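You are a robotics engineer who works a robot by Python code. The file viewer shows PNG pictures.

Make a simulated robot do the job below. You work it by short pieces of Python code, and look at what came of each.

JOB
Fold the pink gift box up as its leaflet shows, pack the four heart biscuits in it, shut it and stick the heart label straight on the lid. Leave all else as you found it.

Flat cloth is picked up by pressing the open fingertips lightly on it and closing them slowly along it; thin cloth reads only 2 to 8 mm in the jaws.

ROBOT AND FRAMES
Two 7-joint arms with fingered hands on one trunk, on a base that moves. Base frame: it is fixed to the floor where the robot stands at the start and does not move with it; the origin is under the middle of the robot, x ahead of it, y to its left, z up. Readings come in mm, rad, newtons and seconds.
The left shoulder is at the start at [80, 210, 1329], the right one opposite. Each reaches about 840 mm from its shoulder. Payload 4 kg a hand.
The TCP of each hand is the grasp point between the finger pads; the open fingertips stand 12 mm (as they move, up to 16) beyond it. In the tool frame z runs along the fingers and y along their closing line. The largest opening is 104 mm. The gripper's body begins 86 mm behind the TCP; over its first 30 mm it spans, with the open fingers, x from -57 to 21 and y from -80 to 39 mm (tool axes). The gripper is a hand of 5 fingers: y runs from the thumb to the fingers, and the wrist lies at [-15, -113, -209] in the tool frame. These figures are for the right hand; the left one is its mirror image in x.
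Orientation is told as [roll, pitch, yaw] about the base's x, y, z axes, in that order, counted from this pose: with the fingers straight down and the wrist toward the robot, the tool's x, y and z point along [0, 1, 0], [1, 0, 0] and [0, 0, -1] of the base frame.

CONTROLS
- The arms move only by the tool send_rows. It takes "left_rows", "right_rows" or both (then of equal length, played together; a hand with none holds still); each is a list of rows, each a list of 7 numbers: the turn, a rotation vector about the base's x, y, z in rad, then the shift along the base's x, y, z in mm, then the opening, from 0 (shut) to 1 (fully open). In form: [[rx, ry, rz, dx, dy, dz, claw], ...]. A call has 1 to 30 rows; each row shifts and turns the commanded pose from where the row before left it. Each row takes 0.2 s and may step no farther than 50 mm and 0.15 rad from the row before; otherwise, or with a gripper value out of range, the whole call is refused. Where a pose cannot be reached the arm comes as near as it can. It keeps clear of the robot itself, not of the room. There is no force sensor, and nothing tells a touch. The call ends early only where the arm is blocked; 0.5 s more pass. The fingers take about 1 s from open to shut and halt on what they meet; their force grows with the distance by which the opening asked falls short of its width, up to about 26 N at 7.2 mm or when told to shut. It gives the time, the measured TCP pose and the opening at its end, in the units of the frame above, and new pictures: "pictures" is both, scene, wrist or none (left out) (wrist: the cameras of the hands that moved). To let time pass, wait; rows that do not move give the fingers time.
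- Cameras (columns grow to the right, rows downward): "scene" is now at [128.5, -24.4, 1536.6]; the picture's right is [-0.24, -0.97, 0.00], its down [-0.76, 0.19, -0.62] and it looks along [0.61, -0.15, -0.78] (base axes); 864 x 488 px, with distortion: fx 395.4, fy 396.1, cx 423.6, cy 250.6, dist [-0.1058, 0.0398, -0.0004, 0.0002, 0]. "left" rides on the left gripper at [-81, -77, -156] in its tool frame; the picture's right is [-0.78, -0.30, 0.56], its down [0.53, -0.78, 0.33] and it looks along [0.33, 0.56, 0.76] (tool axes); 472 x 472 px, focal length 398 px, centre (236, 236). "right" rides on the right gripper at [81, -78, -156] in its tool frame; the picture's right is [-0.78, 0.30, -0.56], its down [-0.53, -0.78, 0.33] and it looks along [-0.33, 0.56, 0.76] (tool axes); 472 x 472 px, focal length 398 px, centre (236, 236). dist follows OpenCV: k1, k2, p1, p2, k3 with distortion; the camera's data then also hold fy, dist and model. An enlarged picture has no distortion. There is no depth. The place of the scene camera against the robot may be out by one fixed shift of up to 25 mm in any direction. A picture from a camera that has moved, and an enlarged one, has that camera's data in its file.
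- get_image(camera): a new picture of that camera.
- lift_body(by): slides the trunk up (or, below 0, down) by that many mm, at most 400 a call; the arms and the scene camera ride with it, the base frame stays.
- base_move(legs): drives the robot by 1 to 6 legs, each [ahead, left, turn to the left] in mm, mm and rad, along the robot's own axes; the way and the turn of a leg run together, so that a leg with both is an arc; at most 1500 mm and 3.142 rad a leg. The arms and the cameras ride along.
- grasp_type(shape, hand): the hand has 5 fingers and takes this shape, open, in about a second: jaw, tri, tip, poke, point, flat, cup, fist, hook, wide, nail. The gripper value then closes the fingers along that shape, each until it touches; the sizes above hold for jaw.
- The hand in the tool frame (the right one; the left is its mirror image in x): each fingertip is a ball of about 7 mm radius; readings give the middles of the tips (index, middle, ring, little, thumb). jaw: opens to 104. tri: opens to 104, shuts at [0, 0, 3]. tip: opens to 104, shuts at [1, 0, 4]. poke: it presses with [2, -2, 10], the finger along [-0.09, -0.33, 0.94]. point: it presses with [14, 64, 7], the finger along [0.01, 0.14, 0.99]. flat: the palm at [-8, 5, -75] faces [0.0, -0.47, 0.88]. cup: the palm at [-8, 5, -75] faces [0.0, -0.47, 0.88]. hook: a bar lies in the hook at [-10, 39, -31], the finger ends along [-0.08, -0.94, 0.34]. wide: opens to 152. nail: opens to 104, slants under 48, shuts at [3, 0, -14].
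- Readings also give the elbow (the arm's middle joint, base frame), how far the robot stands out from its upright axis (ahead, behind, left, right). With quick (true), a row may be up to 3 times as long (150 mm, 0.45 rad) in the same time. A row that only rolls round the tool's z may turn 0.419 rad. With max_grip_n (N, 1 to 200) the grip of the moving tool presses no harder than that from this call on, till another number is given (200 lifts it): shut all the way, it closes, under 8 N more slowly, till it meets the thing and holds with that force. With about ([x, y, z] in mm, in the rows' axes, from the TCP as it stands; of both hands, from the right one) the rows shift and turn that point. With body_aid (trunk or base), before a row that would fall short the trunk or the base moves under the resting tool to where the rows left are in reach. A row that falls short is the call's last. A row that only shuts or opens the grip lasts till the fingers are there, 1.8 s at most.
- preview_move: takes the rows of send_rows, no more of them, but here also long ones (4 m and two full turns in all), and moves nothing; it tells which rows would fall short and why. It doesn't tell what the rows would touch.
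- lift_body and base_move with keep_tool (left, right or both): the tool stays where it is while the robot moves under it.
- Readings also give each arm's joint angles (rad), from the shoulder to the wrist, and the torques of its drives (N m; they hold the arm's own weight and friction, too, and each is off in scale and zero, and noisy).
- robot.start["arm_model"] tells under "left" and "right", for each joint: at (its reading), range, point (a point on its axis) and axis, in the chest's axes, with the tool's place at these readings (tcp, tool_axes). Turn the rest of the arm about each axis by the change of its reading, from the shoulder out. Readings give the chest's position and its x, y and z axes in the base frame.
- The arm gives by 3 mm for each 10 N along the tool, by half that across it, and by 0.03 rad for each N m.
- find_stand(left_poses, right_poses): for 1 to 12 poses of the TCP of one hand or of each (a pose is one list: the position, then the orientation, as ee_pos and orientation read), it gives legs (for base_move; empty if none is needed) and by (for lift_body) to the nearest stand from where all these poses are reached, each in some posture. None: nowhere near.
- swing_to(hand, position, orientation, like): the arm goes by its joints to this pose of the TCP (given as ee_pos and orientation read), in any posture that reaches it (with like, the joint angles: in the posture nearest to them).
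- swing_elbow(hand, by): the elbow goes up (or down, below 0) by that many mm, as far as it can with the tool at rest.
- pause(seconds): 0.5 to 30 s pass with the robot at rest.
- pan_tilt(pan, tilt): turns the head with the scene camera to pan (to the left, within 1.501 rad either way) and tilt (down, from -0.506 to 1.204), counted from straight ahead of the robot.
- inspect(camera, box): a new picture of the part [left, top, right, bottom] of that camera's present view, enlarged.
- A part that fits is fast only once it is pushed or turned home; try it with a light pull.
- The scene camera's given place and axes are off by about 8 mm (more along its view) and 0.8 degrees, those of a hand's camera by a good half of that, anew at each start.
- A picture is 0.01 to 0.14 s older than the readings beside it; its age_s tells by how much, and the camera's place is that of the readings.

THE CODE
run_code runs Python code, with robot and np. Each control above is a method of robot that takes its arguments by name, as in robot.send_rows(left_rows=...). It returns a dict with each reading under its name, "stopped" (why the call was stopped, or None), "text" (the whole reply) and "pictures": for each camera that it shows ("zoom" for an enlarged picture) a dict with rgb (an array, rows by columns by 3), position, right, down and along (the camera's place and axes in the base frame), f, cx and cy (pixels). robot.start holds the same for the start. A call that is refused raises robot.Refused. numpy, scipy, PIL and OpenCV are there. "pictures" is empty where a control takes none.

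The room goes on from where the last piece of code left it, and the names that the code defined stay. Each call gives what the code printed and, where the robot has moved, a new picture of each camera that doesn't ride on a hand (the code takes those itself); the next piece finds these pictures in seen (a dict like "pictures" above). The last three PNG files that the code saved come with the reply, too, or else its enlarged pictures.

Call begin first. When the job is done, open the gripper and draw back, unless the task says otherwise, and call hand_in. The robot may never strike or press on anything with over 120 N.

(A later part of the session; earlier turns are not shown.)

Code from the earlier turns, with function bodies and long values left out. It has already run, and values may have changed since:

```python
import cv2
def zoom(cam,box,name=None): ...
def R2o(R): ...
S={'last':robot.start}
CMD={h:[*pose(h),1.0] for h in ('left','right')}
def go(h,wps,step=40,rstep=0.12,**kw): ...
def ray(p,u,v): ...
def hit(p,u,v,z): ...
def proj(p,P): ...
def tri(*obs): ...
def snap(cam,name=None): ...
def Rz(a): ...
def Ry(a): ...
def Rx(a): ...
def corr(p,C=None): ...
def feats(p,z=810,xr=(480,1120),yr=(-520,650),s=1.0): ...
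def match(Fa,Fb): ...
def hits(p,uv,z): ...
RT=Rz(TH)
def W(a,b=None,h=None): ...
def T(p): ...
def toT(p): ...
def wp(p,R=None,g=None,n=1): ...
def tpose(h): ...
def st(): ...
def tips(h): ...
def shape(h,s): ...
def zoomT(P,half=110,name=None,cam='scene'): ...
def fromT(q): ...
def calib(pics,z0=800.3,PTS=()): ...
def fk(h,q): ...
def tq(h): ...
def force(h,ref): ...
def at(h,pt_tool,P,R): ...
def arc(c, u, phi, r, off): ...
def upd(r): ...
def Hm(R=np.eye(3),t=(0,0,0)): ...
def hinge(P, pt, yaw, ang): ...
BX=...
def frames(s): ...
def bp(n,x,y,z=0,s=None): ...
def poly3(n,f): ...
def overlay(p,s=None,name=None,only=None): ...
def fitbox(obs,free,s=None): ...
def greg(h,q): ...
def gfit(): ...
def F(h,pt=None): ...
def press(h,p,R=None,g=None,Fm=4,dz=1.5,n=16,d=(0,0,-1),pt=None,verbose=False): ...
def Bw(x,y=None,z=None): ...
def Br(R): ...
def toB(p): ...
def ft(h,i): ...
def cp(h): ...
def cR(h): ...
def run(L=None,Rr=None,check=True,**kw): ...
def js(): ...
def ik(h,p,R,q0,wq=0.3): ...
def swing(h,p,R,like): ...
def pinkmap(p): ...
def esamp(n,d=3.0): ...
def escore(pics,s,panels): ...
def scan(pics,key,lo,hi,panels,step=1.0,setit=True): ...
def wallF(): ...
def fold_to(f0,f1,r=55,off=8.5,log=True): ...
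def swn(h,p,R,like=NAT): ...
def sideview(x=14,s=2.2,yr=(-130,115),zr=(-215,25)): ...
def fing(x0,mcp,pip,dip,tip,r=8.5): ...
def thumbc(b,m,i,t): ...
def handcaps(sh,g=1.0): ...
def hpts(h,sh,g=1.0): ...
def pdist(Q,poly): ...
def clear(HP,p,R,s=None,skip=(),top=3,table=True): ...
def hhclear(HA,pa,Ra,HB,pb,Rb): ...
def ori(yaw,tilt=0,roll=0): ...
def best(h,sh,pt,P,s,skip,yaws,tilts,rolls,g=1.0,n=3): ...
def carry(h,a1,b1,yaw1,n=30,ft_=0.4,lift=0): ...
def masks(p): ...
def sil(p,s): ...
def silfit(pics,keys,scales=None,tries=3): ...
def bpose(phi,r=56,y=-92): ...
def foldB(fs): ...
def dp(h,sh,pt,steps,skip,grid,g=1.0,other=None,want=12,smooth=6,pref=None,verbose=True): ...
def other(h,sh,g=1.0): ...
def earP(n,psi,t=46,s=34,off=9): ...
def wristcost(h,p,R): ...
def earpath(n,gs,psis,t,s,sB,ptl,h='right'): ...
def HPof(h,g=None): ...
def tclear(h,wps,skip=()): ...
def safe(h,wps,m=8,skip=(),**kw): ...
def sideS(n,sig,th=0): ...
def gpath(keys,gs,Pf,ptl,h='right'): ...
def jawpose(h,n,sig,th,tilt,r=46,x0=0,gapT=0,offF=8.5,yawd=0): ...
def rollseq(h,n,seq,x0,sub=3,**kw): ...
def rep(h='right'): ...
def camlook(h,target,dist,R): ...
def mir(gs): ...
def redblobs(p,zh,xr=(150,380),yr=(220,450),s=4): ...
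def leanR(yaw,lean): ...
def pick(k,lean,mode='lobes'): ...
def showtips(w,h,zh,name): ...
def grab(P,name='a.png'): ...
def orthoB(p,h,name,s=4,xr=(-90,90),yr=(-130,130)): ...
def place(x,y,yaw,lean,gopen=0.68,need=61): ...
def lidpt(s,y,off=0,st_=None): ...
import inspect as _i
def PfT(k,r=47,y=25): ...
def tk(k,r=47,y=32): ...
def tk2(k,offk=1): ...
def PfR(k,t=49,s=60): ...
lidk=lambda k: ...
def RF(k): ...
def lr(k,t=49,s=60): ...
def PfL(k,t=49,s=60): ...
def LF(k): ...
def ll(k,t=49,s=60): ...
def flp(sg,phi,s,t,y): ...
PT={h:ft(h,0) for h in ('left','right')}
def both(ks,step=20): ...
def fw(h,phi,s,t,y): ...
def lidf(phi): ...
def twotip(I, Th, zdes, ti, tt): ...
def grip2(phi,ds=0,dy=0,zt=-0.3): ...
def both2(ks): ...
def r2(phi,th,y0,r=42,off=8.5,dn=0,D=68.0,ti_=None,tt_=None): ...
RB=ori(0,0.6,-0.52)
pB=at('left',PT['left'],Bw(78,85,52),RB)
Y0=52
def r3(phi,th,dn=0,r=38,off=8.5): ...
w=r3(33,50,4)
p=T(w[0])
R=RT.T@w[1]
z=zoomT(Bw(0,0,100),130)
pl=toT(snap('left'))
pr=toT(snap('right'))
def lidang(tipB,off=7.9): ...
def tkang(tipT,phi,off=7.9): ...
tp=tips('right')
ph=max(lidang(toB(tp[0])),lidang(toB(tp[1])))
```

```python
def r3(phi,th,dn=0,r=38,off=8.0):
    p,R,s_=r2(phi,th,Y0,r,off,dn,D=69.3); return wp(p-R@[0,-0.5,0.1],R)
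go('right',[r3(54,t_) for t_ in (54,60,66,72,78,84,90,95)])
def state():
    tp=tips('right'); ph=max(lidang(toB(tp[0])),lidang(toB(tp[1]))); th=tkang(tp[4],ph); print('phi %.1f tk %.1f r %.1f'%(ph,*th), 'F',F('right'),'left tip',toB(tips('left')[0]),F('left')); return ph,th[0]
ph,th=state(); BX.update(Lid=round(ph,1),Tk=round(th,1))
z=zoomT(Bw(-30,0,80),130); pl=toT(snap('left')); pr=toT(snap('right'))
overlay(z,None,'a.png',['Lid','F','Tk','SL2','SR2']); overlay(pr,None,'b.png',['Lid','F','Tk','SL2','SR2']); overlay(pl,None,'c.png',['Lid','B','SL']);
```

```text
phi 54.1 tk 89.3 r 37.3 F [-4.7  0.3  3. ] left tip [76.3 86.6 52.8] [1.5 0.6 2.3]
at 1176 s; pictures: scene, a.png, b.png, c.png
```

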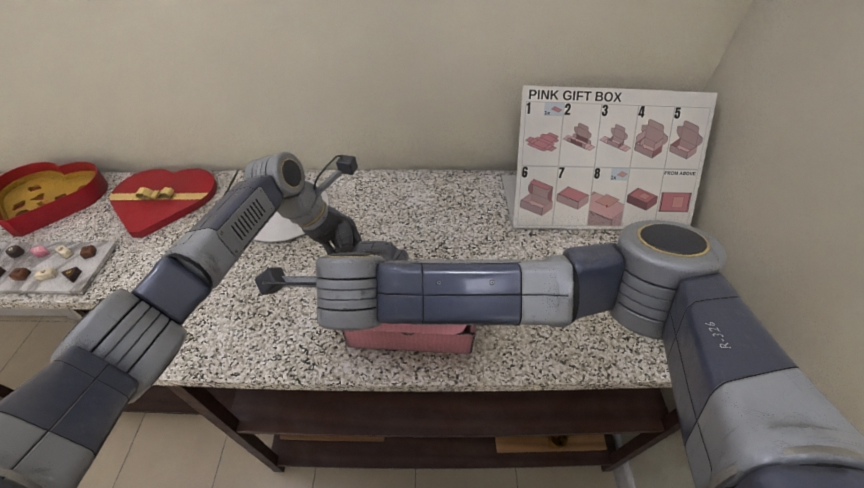

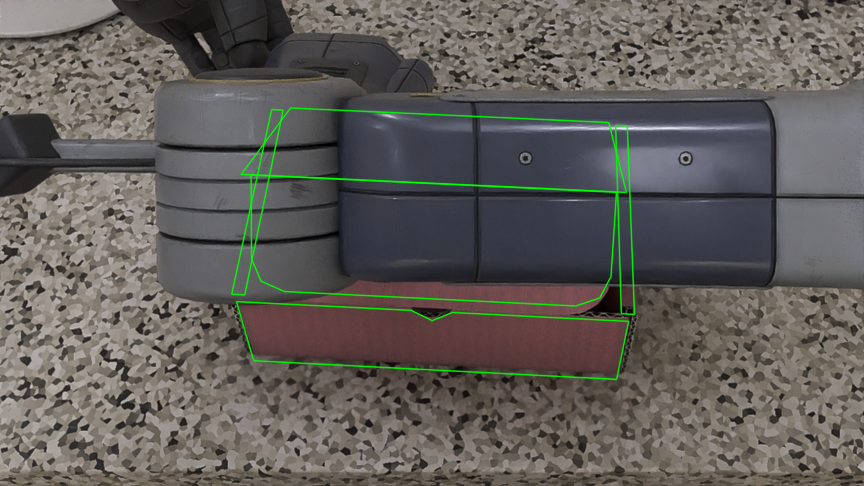

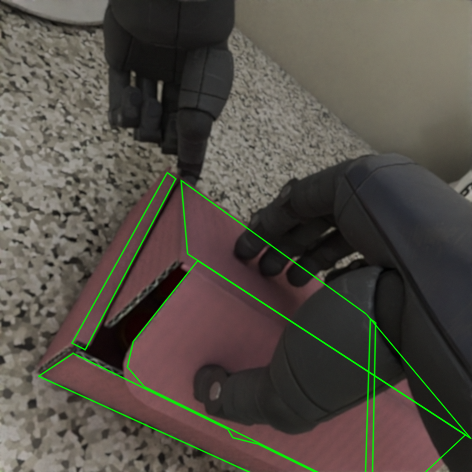

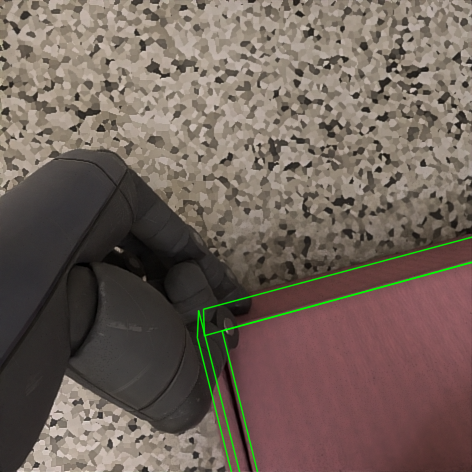

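```python
zz=dict(zoom('right',[20,160,280,420],'a.png')); zz['cam']='right'; zz=toT(zz)
overlay(zz,None,'b.png',['Lid','F','Tk','SL2','LL'])
z=zoomT(Bw(-60,-70,70),60,'c.png')
```

```text
at 1176 s; pictures: a.png, b.png, c.png
```

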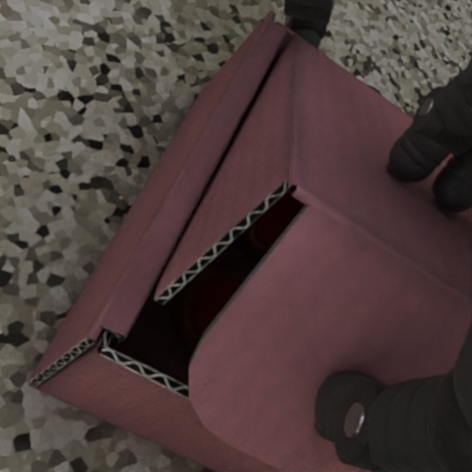

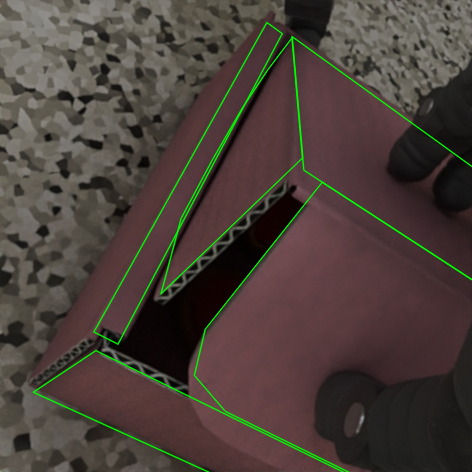

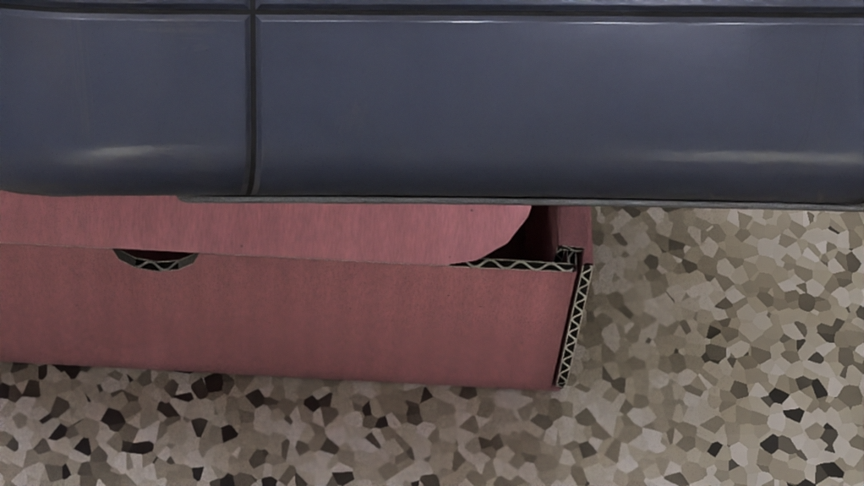

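```python
from scipy.optimize import least_squares
def ptfit(obs,keys,lines=()):
    x0=np.array([BX[k] for k in keys],float)
    def res(x):
        s=dict(BX,**dict(zip(keys,x))); out=[]
        for pic,pn,loc,uv in obs:
            P=bp(pn,*loc,s); d=(P-pic['position'])@pic['along']; out+=list((proj(pic,P)[0]-uv)*d/pic['f'])
        for pic,pn,l0,l1,uv in lines:
            A=bp(pn,*l0,s);B_=bp(pn,*l1,s); a_=proj(pic,A)[0];b_=proj(pic,B_)[0]; t_=(b_-a_)/np.linalg.norm(b_-a_); d=((A+B_)/2-pic['position'])@pic['along']
            v=np.array(uv)-a_; out.append((t_[0]*v[1]-t_[1]*v[0])*d/pic['f'])
        return np.array(out)
    r=least_squares(res,x0); BX.update({k:round(float(v),1) for k,v in zip(keys,r.x)}); print({k:BX[k] for k in keys},r.fun.round(1))
ptfit([(zz,'Lid',(129,97,0),(294,192)),(zz,'Lid',(0,97,0),(293,34)),(zz,'LL',(59.5,-102,0),(160,298)),(zz,'F',(68,-105,0),(103,350)),(zz,'Tk',(0,92,0),(305,204)),
       (z,'F',(68,105,0),(573,266)),(z,'F',(58,0,0),(155,265))],['a','b','yaw','Lid','Tk'],
      [(z,'Tk',(62,-75,-0.9),(62,75,-0.9),(440,265)),(z,'Tk',(62,-75,-0.9),(62,75,-0.9),(50,246)),(zz,'Tk',(0,92,0),(45,92,0),(205,335))])
overlay(zz,None,'b.png',['Lid','F','Tk','SL2','LL']); overlay(z,None,'c.png',['Lid','F','Tk','SR2'])
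print('tip',toB(bp('Tk',62,0,-0.9)), 'thumb',np.linalg.solve(frames(BX)['Tk'],np.r_[tips('right')[4],1]),'index',np.linalg.solve(frames(BX)['Lid'],np.r_[tips('right')[0],1]))
```

```text
{'a': -30.1, 'b': 23.8, 'yaw': -2.5, 'Lid': 57.2, 'Tk': 84.9} [-1.  -0.4 -0.1 -0.2 -1.  -0.  -0.3 -0.8  0.6 -0.5  1.   0.1  1.5  0.8 -0.3  0.3 -0.1]
tip [-80.5  -0.   90.4] thumb [31.7 56.  -8.8  1. ] index [ 85.7  61.5 -13.    1. ]
at 1176 s; pictures: b.png, c.png
```

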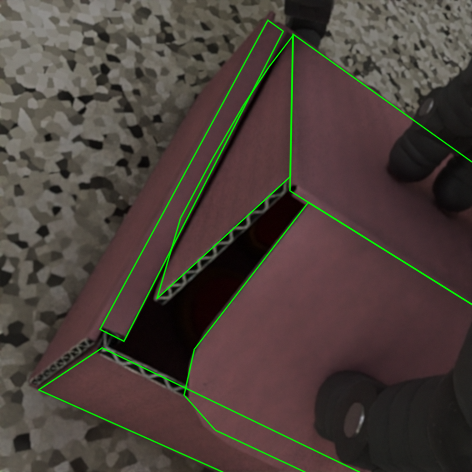

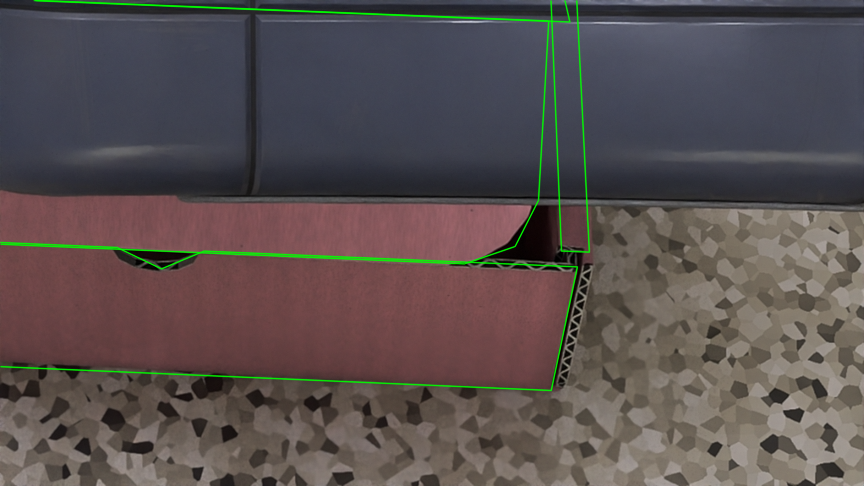

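```python
def thmove(phi,th,n=3,dr=0,rot=0):
    tp=tips('right')[4]; loc=np.linalg.solve(frames(BX)['Tk'],np.r_[tp,1])[:3]+[dr,0,0]
    wl=[]; p=T(CMD['right'][0]); R=cR('right'); tl=ft('right',4); c=p+R@tl
    for i in range(1,n+1):
        s=dict(BX,Lid=BX['Lid']+(phi-BX['Lid'])*i/n,Tk=BX['Tk']+(th-BX['Tk'])*i/n)
        R2=Br(Ry(-np.radians(rot)*i/n))@Br(np.eye(3)).T@R
        wl.append(wp(c+bp('Tk',*(loc-[dr*(1-i/n),0,0]),s)-tp-R2@tl,R2))
    go('right',wl); BX.update(Lid=phi,Tk=th)
def look():
    global zz,z
    zz=dict(zoom('right',[20,160,280,420],'a.png')); zz['cam']='right'; zz=toT(zz)
    overlay(zz,None,'b.png',['Lid','F','Tk','SL2','LL'])
    z=zoomT(Bw(-60,-70,70),60); overlay(z,None,'c.png',['F','SR2'])
    tp=tips('right')
    print('tip',toB(bp('Tk',62,0,-0.9)), 'thumb',np.linalg.solve(frames(BX)['Tk'],np.r_[tp[4],1]),'index',np.linalg.solve(frames(BX)['Lid'],np.r_[tp[0],1]),F('right'),F('left'))
thmove(56.5,101,4); look()
```

```text
tip [-65.4   0.   83.2] thumb [33.4 54.8 -7.6  1. ] index [ 76.4  61.8 -10.    1. ] [-5.3 -0.7  2.1] [2.4 0.7 2.4]
at 1178 s; pictures: scene, a.png, b.png, c.png
```

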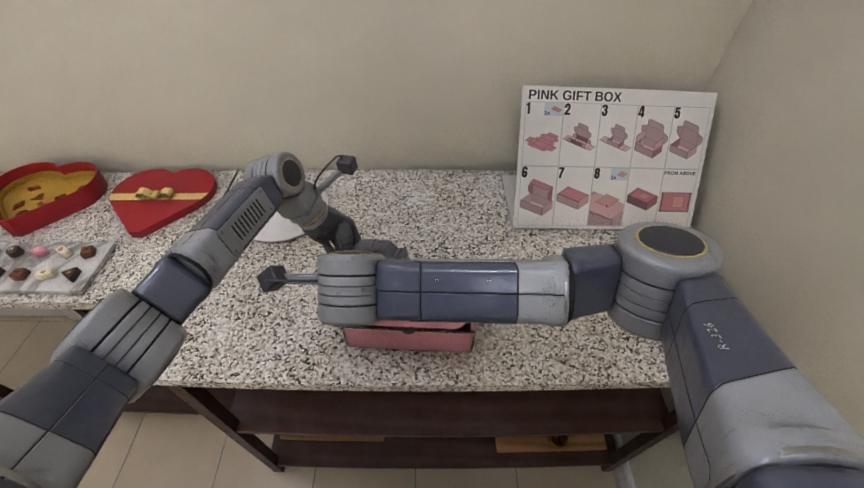

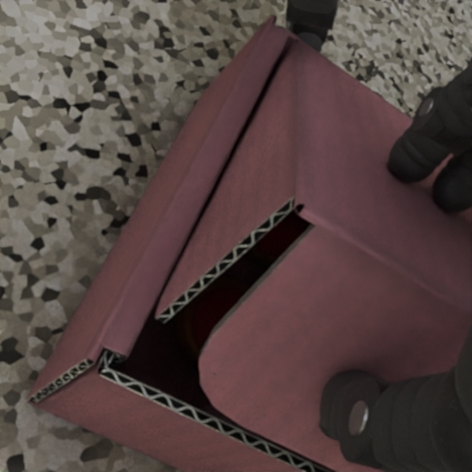

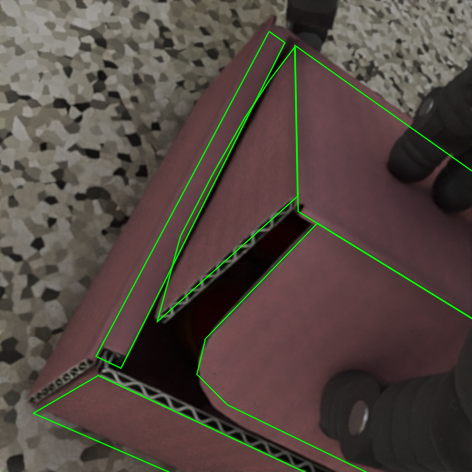

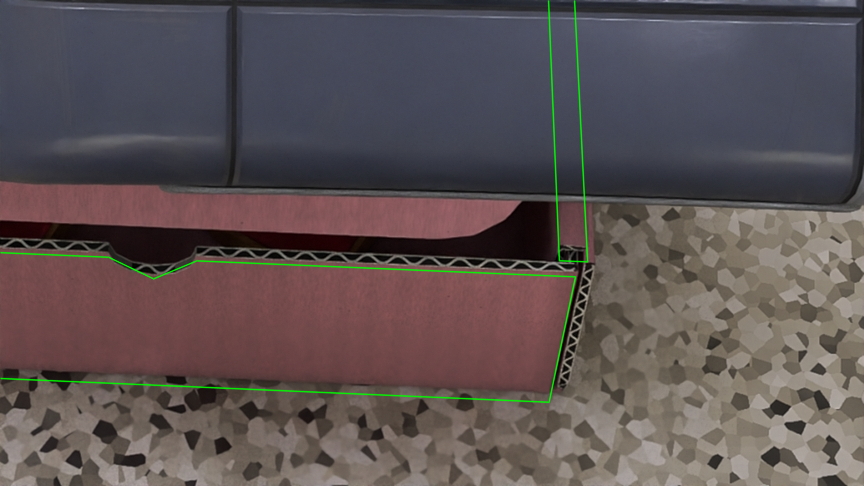

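```python
ptfit([(zz,'Lid',(129,97,0),(300,211)),(zz,'Lid',(0,97,0),(296,38)),(zz,'LL',(59.5,-102,0),(162,318)),(zz,'F',(68,-105,0),(103,370)),(zz,'Tk',(0,92,0),(312,222)),
       (z,'F',(68,105,0),(573,266)),(z,'F',(58,0,0),(153,271))],['a','b','yaw','Lid','Tk'],
      [(z,'Tk',(62,-75,-1.2),(62,75,-1.2),(430,238)),(z,'Tk',(62,-75,-1.2),(62,75,-1.2),(50,222)),(zz,'Tk',(62,-75,-1.2),(62,75,-1.2),(270,437)),(zz,'F',(68,-105,0),(68,105,0),(300,461))])
overlay(zz,None,'b.png',['Lid','F','Tk','SL2','LL']); overlay(z,None,'c.png',['Lid','F','Tk','SR2'])
tp=tips('right'); P=toB(bp('Tk',62,0,-1.3))
print('tip',P,'radius',np.hypot(67-P[0],P[2]-69.4),'thumb',np.linalg.solve(frames(BX)['Tk'],np.r_[tp[4],1]),'index',np.linalg.solve(frames(BX)['Lid'],np.r_[tp[0],1]),np.linalg.solve(frames(BX)['Lid'],np.r_[tp[1],1]))
```

```text
{'a': -27.7, 'b': 23.7, 'yaw': -2.2, 'Lid': 57.2, 'Tk': 97.5} [-0.7 -0.3 -0.3  1.1 -1.  -0.3 -0.2 -0.4  0.8 -0.2  0.7 -0.   0.5 -0.3 -0.1  0.3 -0.1  0.1]
tip [-69.4  -0.   83.3] radius 137.10025764563366 thumb [33.1 55.1 -7.6  1. ] index [78.1 61.7 -9.8  1. ] [78.  44.7 -8.7  1. ]
at 1178 s; pictures: b.png, c.png
```

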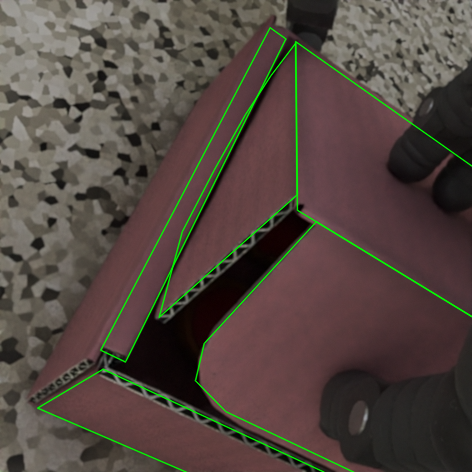

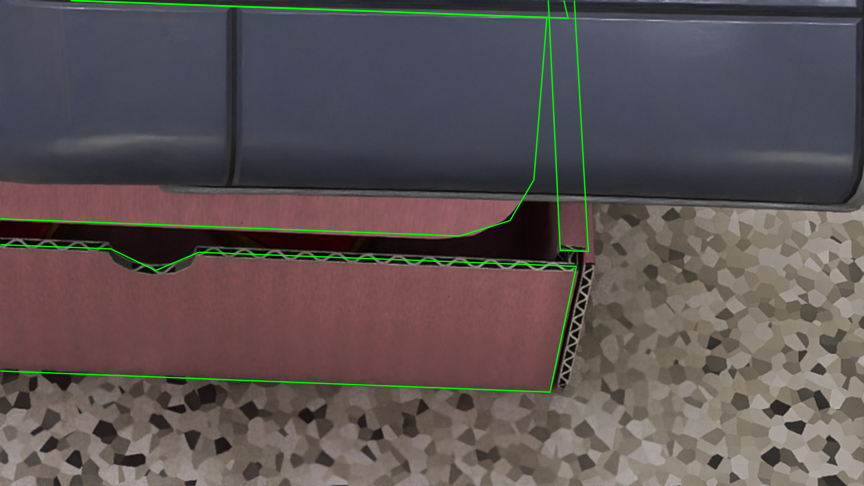

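```python
thmove(57.5,104.5,2,rot=0); thmove(59.5,104.5,2,rot=2.5); look()
```

```text
tip [-62.4   0.   75.1] thumb [31.2 57.4 -6.8  1. ] index [ 74.   61.9 -10.9   1. ] [-5.3 -0.8  2.5] [3.5 0.8 1.9]
at 1179 s; pictures: scene, a.png, b.png, c.png
```

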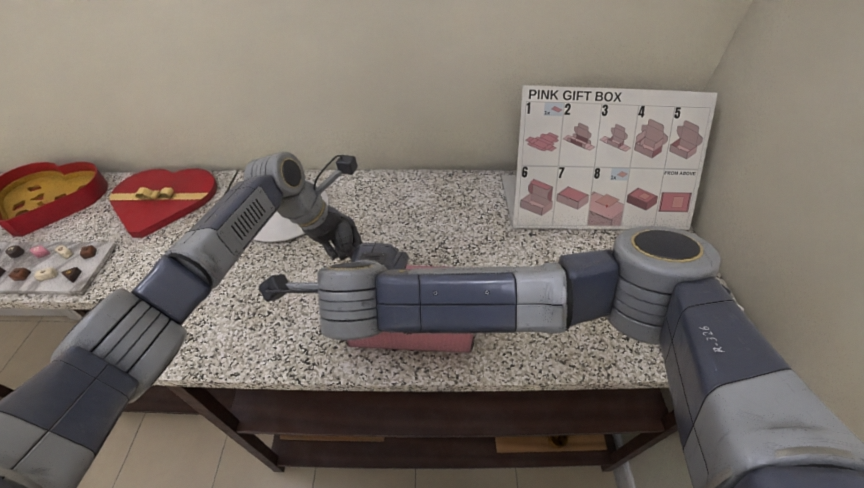

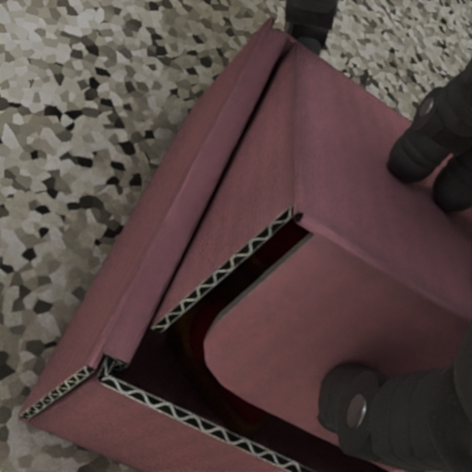

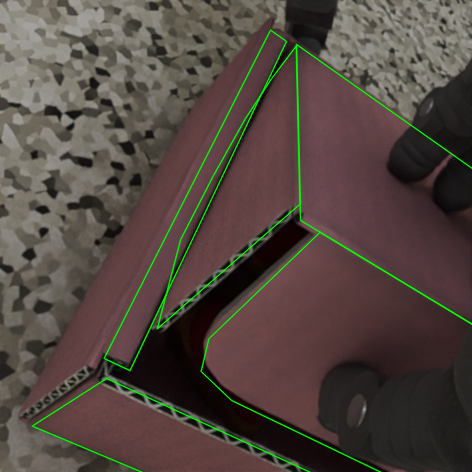

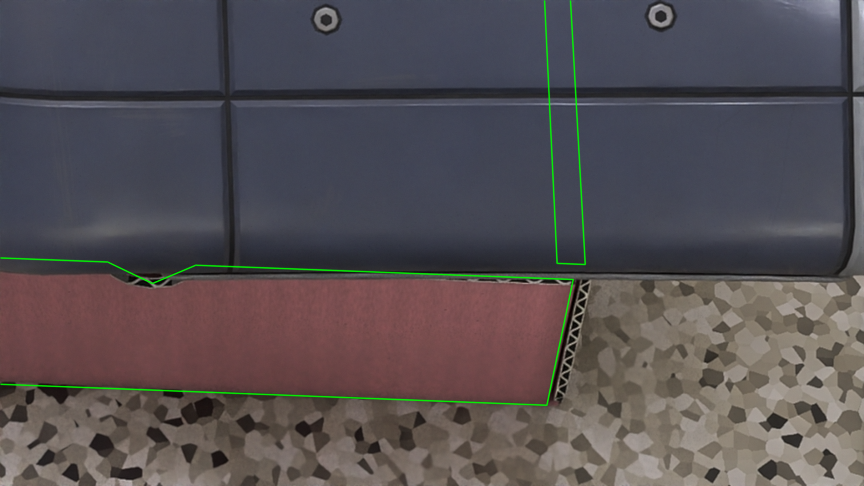

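```python
thmove(63,103.5,3,rot=1.5); thmove(69,102,4,rot=5); look()
```

```text
tip [-64.2  -0.   54.1] thumb [31.2 55.5 -7.9  1. ] index [73.4 61.3 -9.7  1. ] [-2.7 -0.2  4.5] [3.4 0.6 2.2]
at 1181 s; pictures: scene, a.png, b.png, c.png
```

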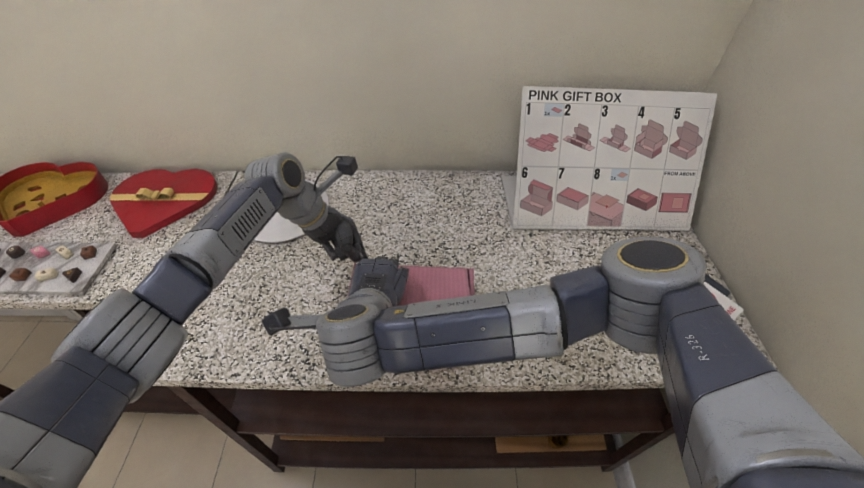

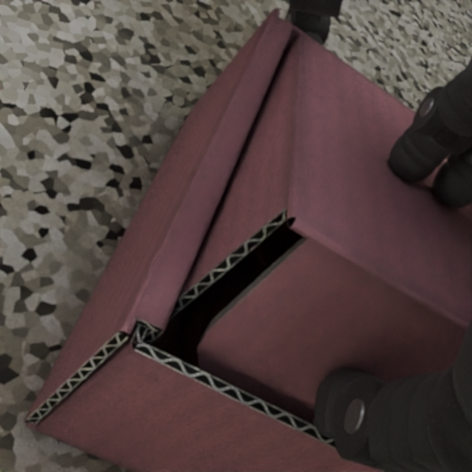

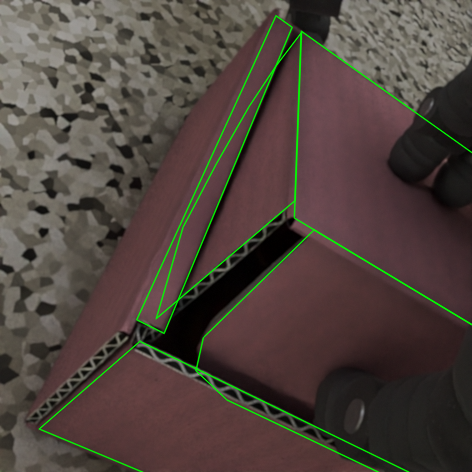

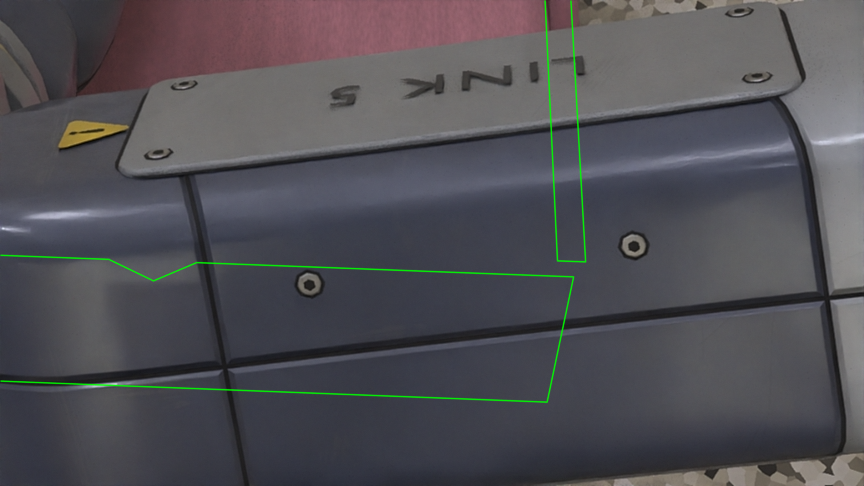

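```python
tm=ft('right',1); R=cR('right'); tilt0=float(np.arcsin(-R[2,1])); print(tilt0)
def fl(phi,s,tilt,y=45,dn=-1.5):
    R=Br(ori(0,tilt,0)); return wp(at('right',tm,bp('Lid',s,y,-8.5-dn,dict(BX,Lid=phi)),R),R)
go('right',[fl(69,80,tilt0+0.03),fl(69.5,88,tilt0+0.08),fl(70.5,96,tilt0+0.14),fl(72,104,tilt0+0.2),fl(75,108,-0.2),fl(78,110,-0.15),fl(81,110,-0.1),fl(84,110,-0.05)])
rep('right')
p=T(CMD['left'][0]); go('left',[wp(p+[8,0,0],None,None,2)])
BX.update(Lid=84,Tk=92)
pr=toT(snap('right')); overlay(pr,None,'b.png',['Lid','F','SL2']); zoom('right',[0,180,260,440],'a.png');
```

```text
-0.2681138767834258
[ -42.9   66.1   91.9  -43.8   49.3   90.3 -112.3   60.7   88.6] [0.8 0.3 2.3] 54.1
at 1185 s; pictures: scene, b.png, a.png
```

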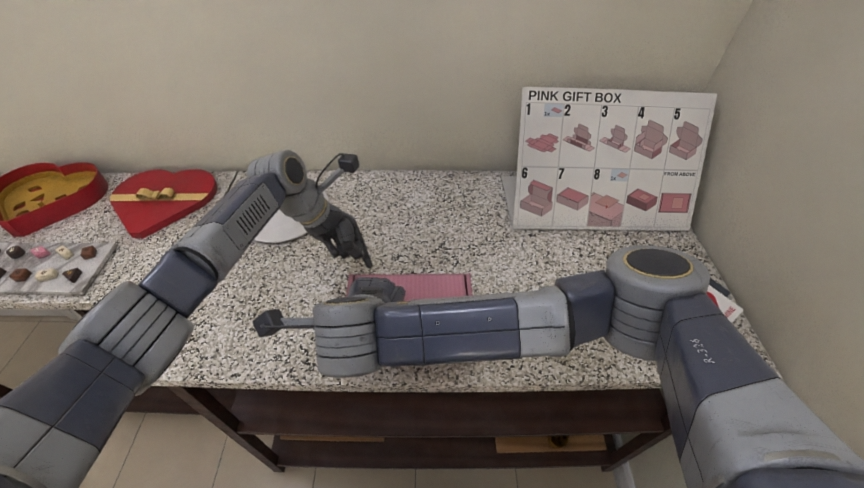

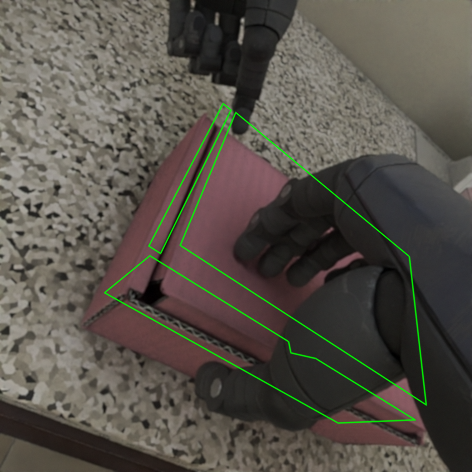

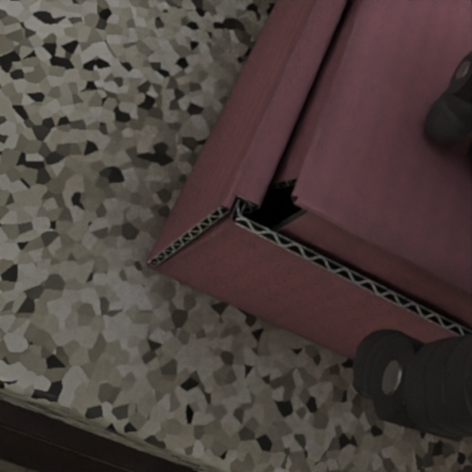

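```python
p=T(CMD['right'][0])
pS=press('right',p,Fm=6,dz=2,n=12,pt=1,verbose=True)
rep('right')
pr=toT(snap('right','b.png')); zoom('right',[0,180,260,440],'a.png');
```

```text
cmd [-102.9   81.9   87.9] at [-102.1   84.6   89.2] F [-1.5  0.4  2.6]
  cmd [-102.9   81.9   85.9] at [-102.7   85.7   87.8] F [-0.7 -0.3  1.8]
  cmd [-102.9   81.9   83.9] at [-103.5   85.2   85.5] F [-1.6 -0.8  2.7]
  cmd [-102.9   81.9   81.9] at [-102.2   85.3   83.2] F [-1.  -0.5  2.1]
  cmd [-102.9   81.9   79.9] at [-101.7   84.7   81.4] F [-0.3  0.7  1.7]
  cmd [-102.9   81.9   77.9] at [-102.4   84.2   78.6] F [-0.6 -0.5  2.2]
  cmd [-102.9   81.9   75.9] at [-102.2   84.    78.2] F [-1.6 -0.2  6.2]
  cmd [-102.9   81.9   73.9] at [-101.4   86.1   79.1] F [-2.1 -0.4 10. ]
press right cmd [-102.9   81.9   73.9] at [-101.4   86.1   79.1] F [-2.1 -0.4 10. ] f0 [-1.2  0.2  2.4]
[ -41.4   64.7   76.5  -41.5   47.9   76.4 -111.1   60.    74.6] [-1.1 -0.9 10.4] 53.9
at 1190 s; pictures: scene, b.png, a.png
```

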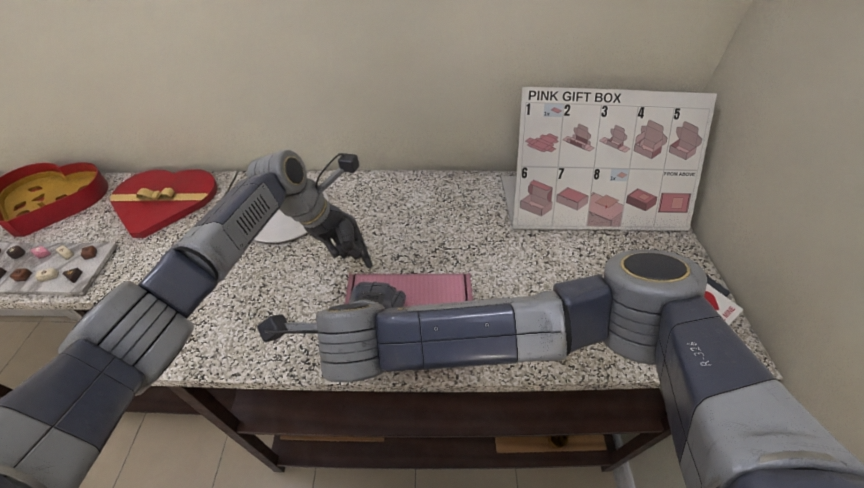

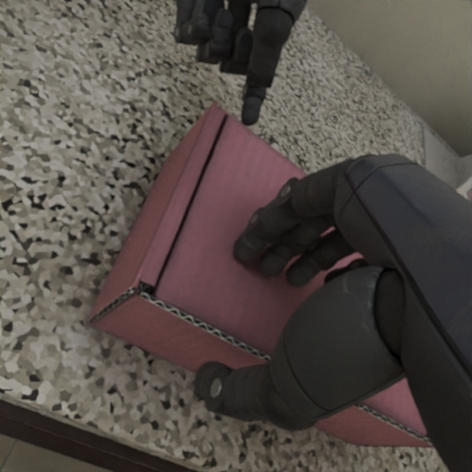

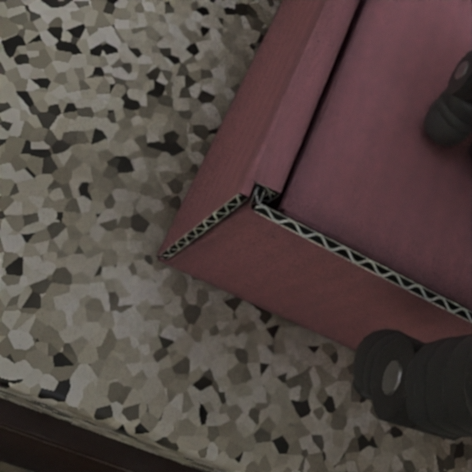

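```python
for dz in (3,6,9,13,20,35):
    go('right',[wp(pS+[0,0,dz],None,None,2)]); print(dz,tips('right')[1][2].round(1),F('right'))
zoom('right',[0,200,260,460],'a.png')
robot.pause(seconds=10)
zoom('right',[0,200,260,460],'b.png');
```

```text
3 76.4 [-0.1 -0.   4.1]
6 77.1 [ 0.2  0.3 -1.1]
9 79.2 [ 0.2  0.2 -0.9]
13 83.5 [ 0.3  0.5 -1.2]
20 89.7 [ 0.1  0.1 -0.7]
35 105.7 [-0.1  0.2 -0.2]
at 1204 s; pictures: scene, a.png, b.png
```

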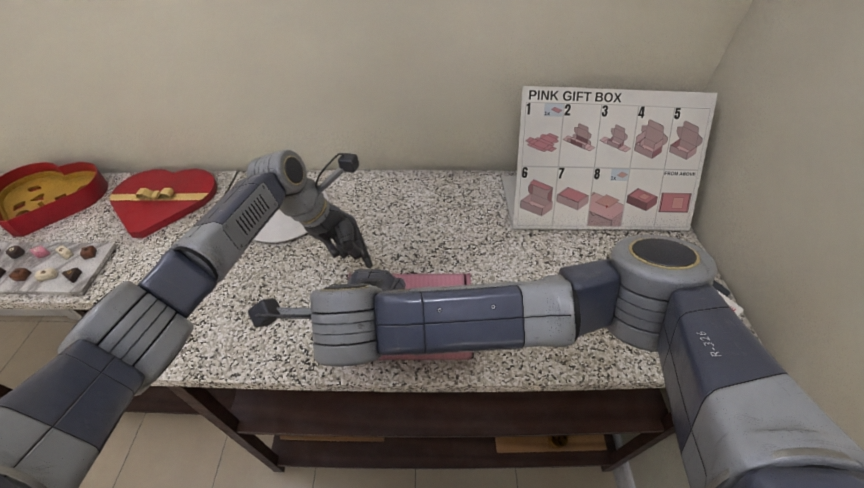

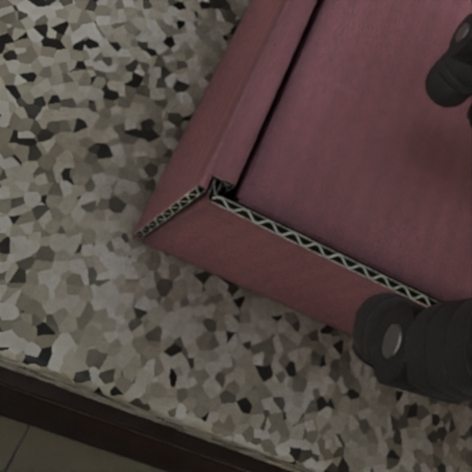

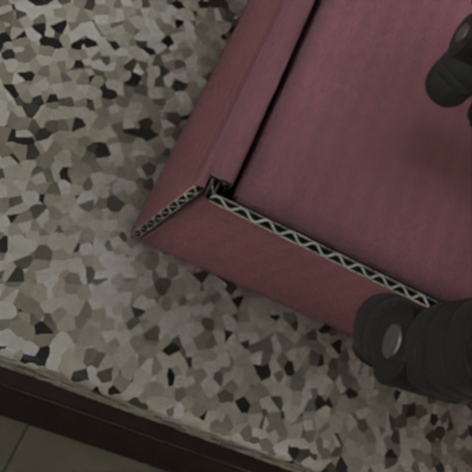

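```python
upd(robot.pause(seconds=0.5))
BX.update(a=-50,Lid=91,Tk=87)
p,R=tpose('left'); go('left',[wp(p+[5,20,70]),wp([-60,330,260],ori(-0.5,0,-0.3))])
p,R=tpose('right'); go('right',[wp(p+[0,0,80]),wp([-110,-130,270],ori(0.5,0,0.2))])
js()
z=zoomT(Bw(0,0,50),130); pl=toT(snap('left')); pr=toT(snap('right'))
silfit([z,pl,pr],['a','b','yaw'],[4,3,1.5])
overlay(z,None,'a.png',['Lid','F','SL2','SR2'])
zl=zoom('scene',[624,172,704,222],'b.png')
```

```text
left [1.026, 1.086, -0.784, 1.461, 1.388, -1.665, -0.216] elbow [-360.   462.2  276.1]
right [1.056, 1.321, -1.211, 1.951, 1.41, -1.316, 0.391] elbow [-355.6 -444.4  347.9]
chest [-559.4   24.6  428.5] out [570.0, 270.0, 502.0, 546.0]
{'a': -45.3, 'b': 26.8, 'yaw': 0.7}
at 1210 s; pictures: scene, a.png, b.png
```

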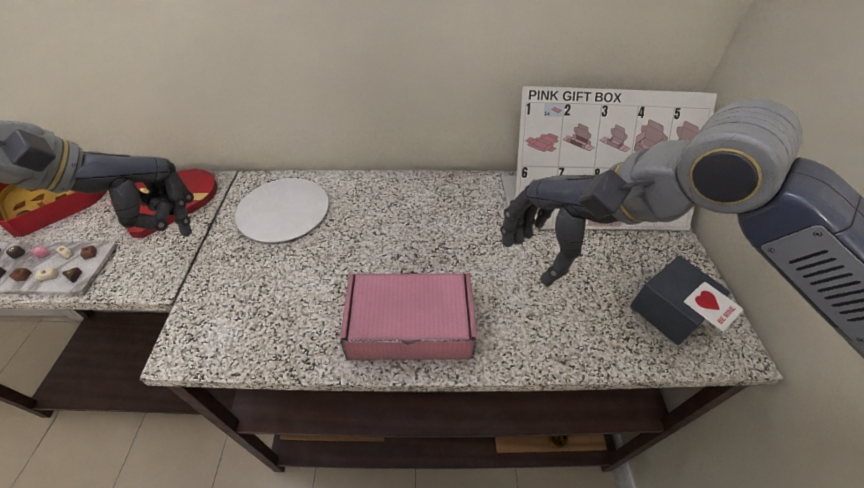

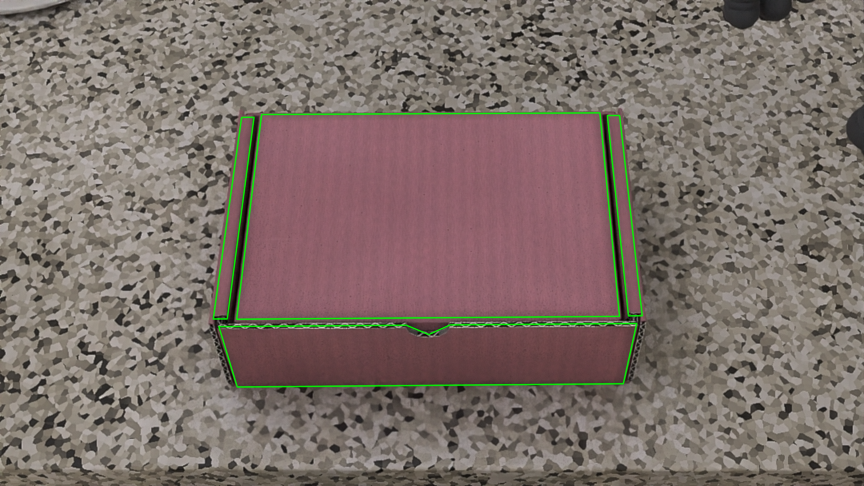

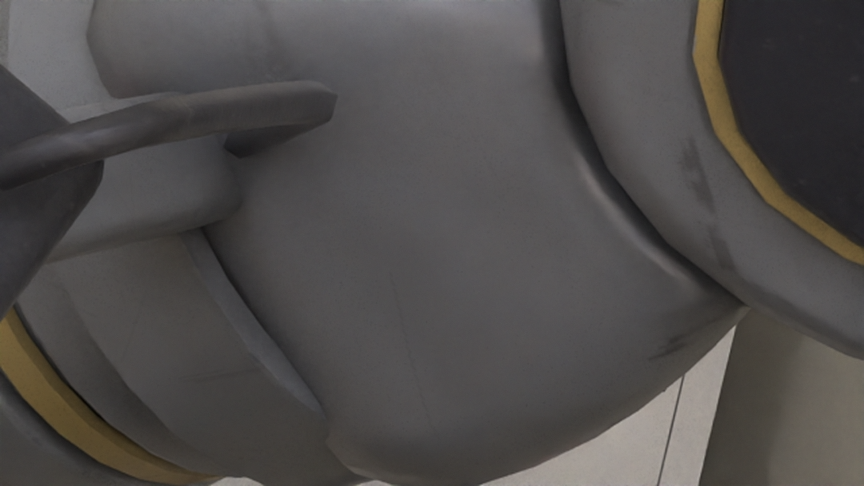

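```python
go('right',[wp([-150,-200,170],ori(0.4,0,0.5))]); js()
zl=dict(zoom('scene',[620,170,704,222],'a.png'))
zl2=dict(zoom('scene',[584,170,664,228],'b.png'))
zd=dict(zoom('scene',[620,250,780,350],'c.png')); zd['cam']='scene'; zd=toT(zd)
```

```text
left [1.026, 1.086, -0.784, 1.459, 1.388, -1.663, -0.216] elbow [-360.   462.2  276.1]
right [1.513, 0.935, -1.426, 1.866, 1.518, -1.258, -0.012] elbow [-486.8 -427.8  248.2]
chest [-559.6   23.2  430.4] out [570.0, 270.0, 501.0, 521.0]
at 1211 s; pictures: scene, a.png, b.png, c.png
```

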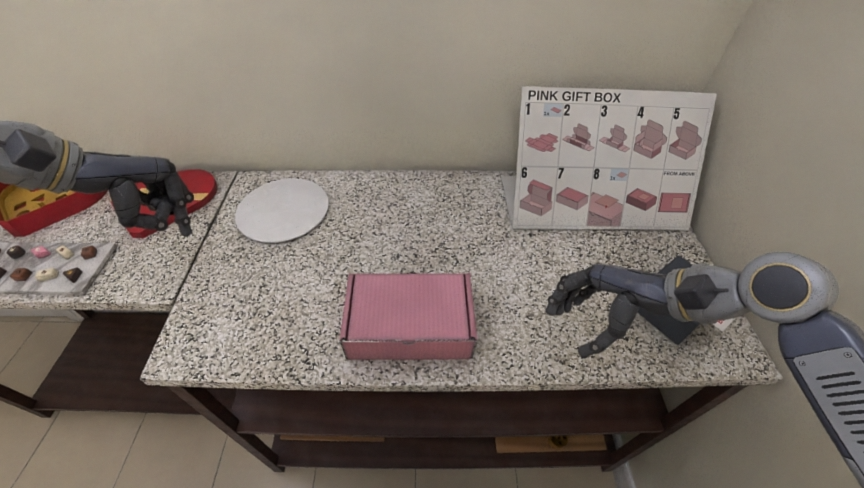

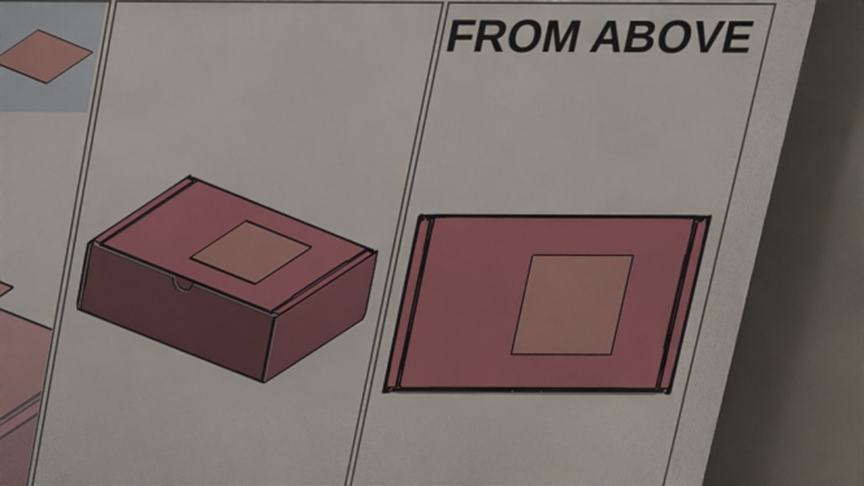

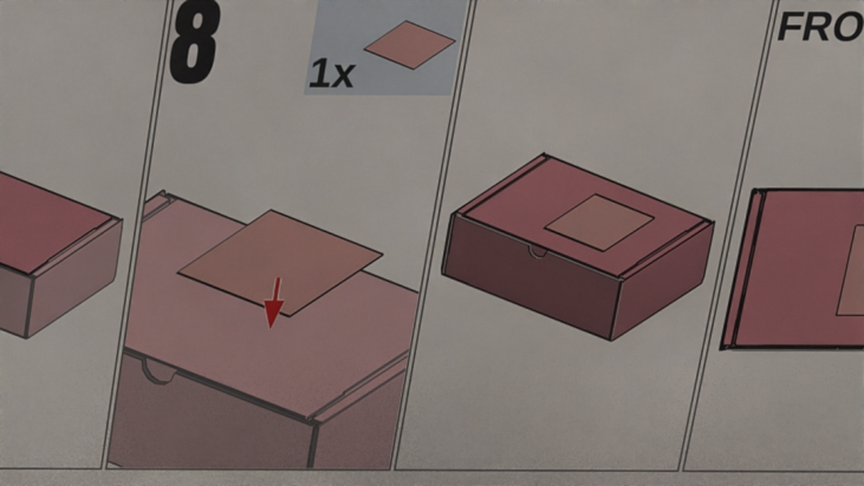

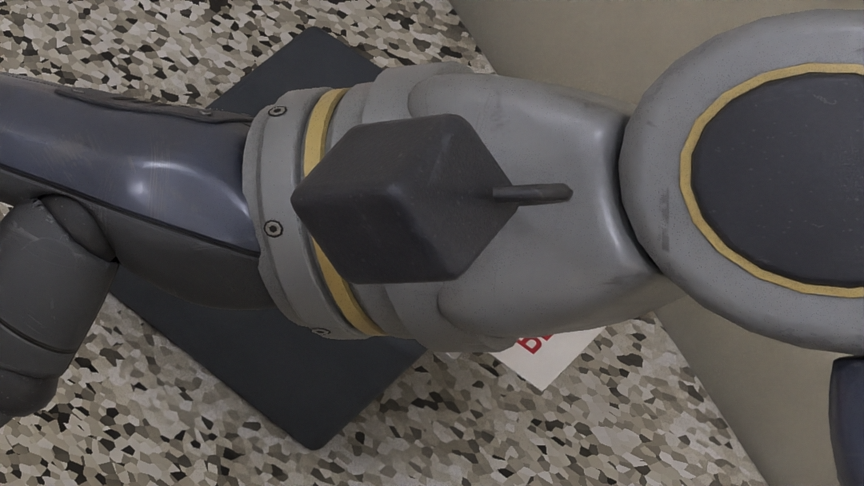

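```python
Hh=cv2.getPerspectiveTransform(np.float32([[418,215],[711,216],[670,393],[384,392]]),np.float32([[68.5,109.5],[68.5,-109.5],[-68.5,-109.5],[-68.5,109.5]]))
LQ=cv2.perspectiveTransform(np.float32([[[533,255],[633,256],[611,354],[511,354]]]),Hh)[0]; print(LQ,LQ.mean(0))
go('right',[wp([-60,-130,250],ori(0.3,0,0.1))]); js()
zd=dict(zoom('scene',[620,250,780,350],'c.png')); zd['cam']='scene'; zd=toT(zd)
snap('right','b.png');
```

```text
[[ 38.4  17.4]
 [ 37.9 -57.9]
 [-37.9 -57.7]
 [-38.2  18.4]] [  0.1 -20. ]
left [1.028, 1.087, -0.782, 1.463, 1.389, -1.667, -0.215] elbow [-362.6  466.6  275.2]
right [0.92, 1.346, -1.285, 1.878, 1.14, -1.321, 0.632] elbow [-320.7 -427.4  359.8]
chest [-559.    24.5  428.8] out [573.0, 270.0, 501.0, 528.0]
at 1213 s; pictures: scene, c.png, b.png
```

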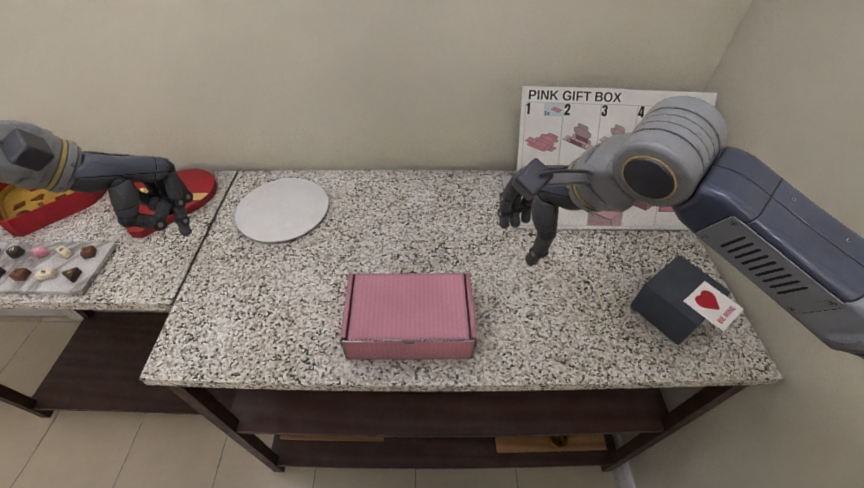

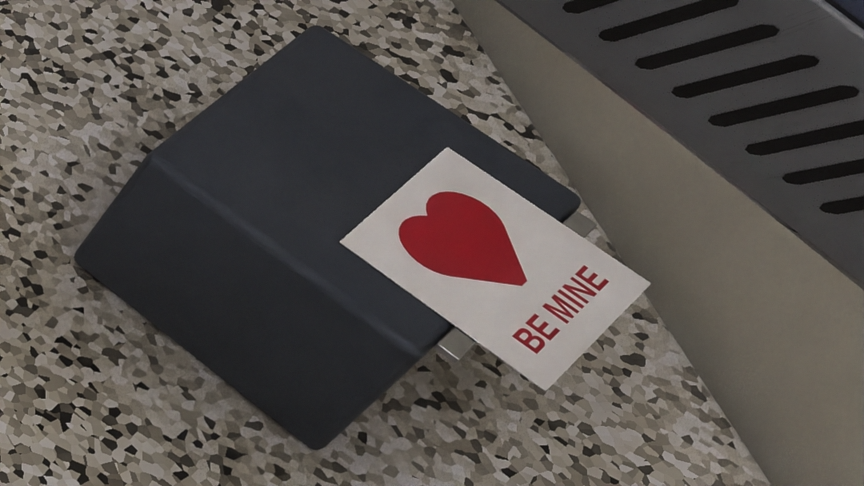

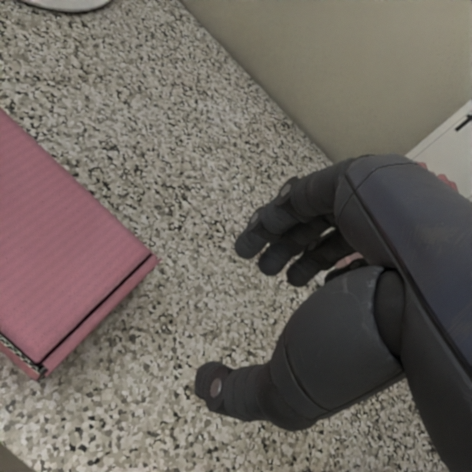

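```python
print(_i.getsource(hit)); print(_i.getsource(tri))
LP=[(340,241),(447,148),(650,285),(545,390)]
for h_ in (70,80,90,100,110,120):
    P=np.array([hit(zd,uv,h_) for uv in LP]).reshape(4,3); d=np.linalg.norm(P-np.roll(P,1,0),axis=1)
    u=(P[0]+P[1]-P[2]-P[3]); print(h_,P[:,:2].round().tolist(),d,np.degrees(np.arctan2(u[1],u[0])).round(1))
print([hit(zd,uv,0) for uv in [(75,262),(317,452)]])
print([hit(zd,uv,0) for uv in [(455,20),(770,480)]])
```

```text
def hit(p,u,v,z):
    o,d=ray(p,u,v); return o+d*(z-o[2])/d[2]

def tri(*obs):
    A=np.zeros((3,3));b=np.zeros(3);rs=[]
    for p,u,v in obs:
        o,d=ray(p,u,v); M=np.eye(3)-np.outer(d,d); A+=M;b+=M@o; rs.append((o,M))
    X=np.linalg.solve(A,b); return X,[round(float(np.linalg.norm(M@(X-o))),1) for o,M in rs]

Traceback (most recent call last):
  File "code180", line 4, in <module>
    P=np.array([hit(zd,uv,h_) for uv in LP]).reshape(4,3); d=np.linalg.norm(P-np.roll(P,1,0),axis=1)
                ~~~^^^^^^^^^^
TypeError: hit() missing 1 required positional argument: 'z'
at 1213 s; pictures: none, as the robot has not moved
```

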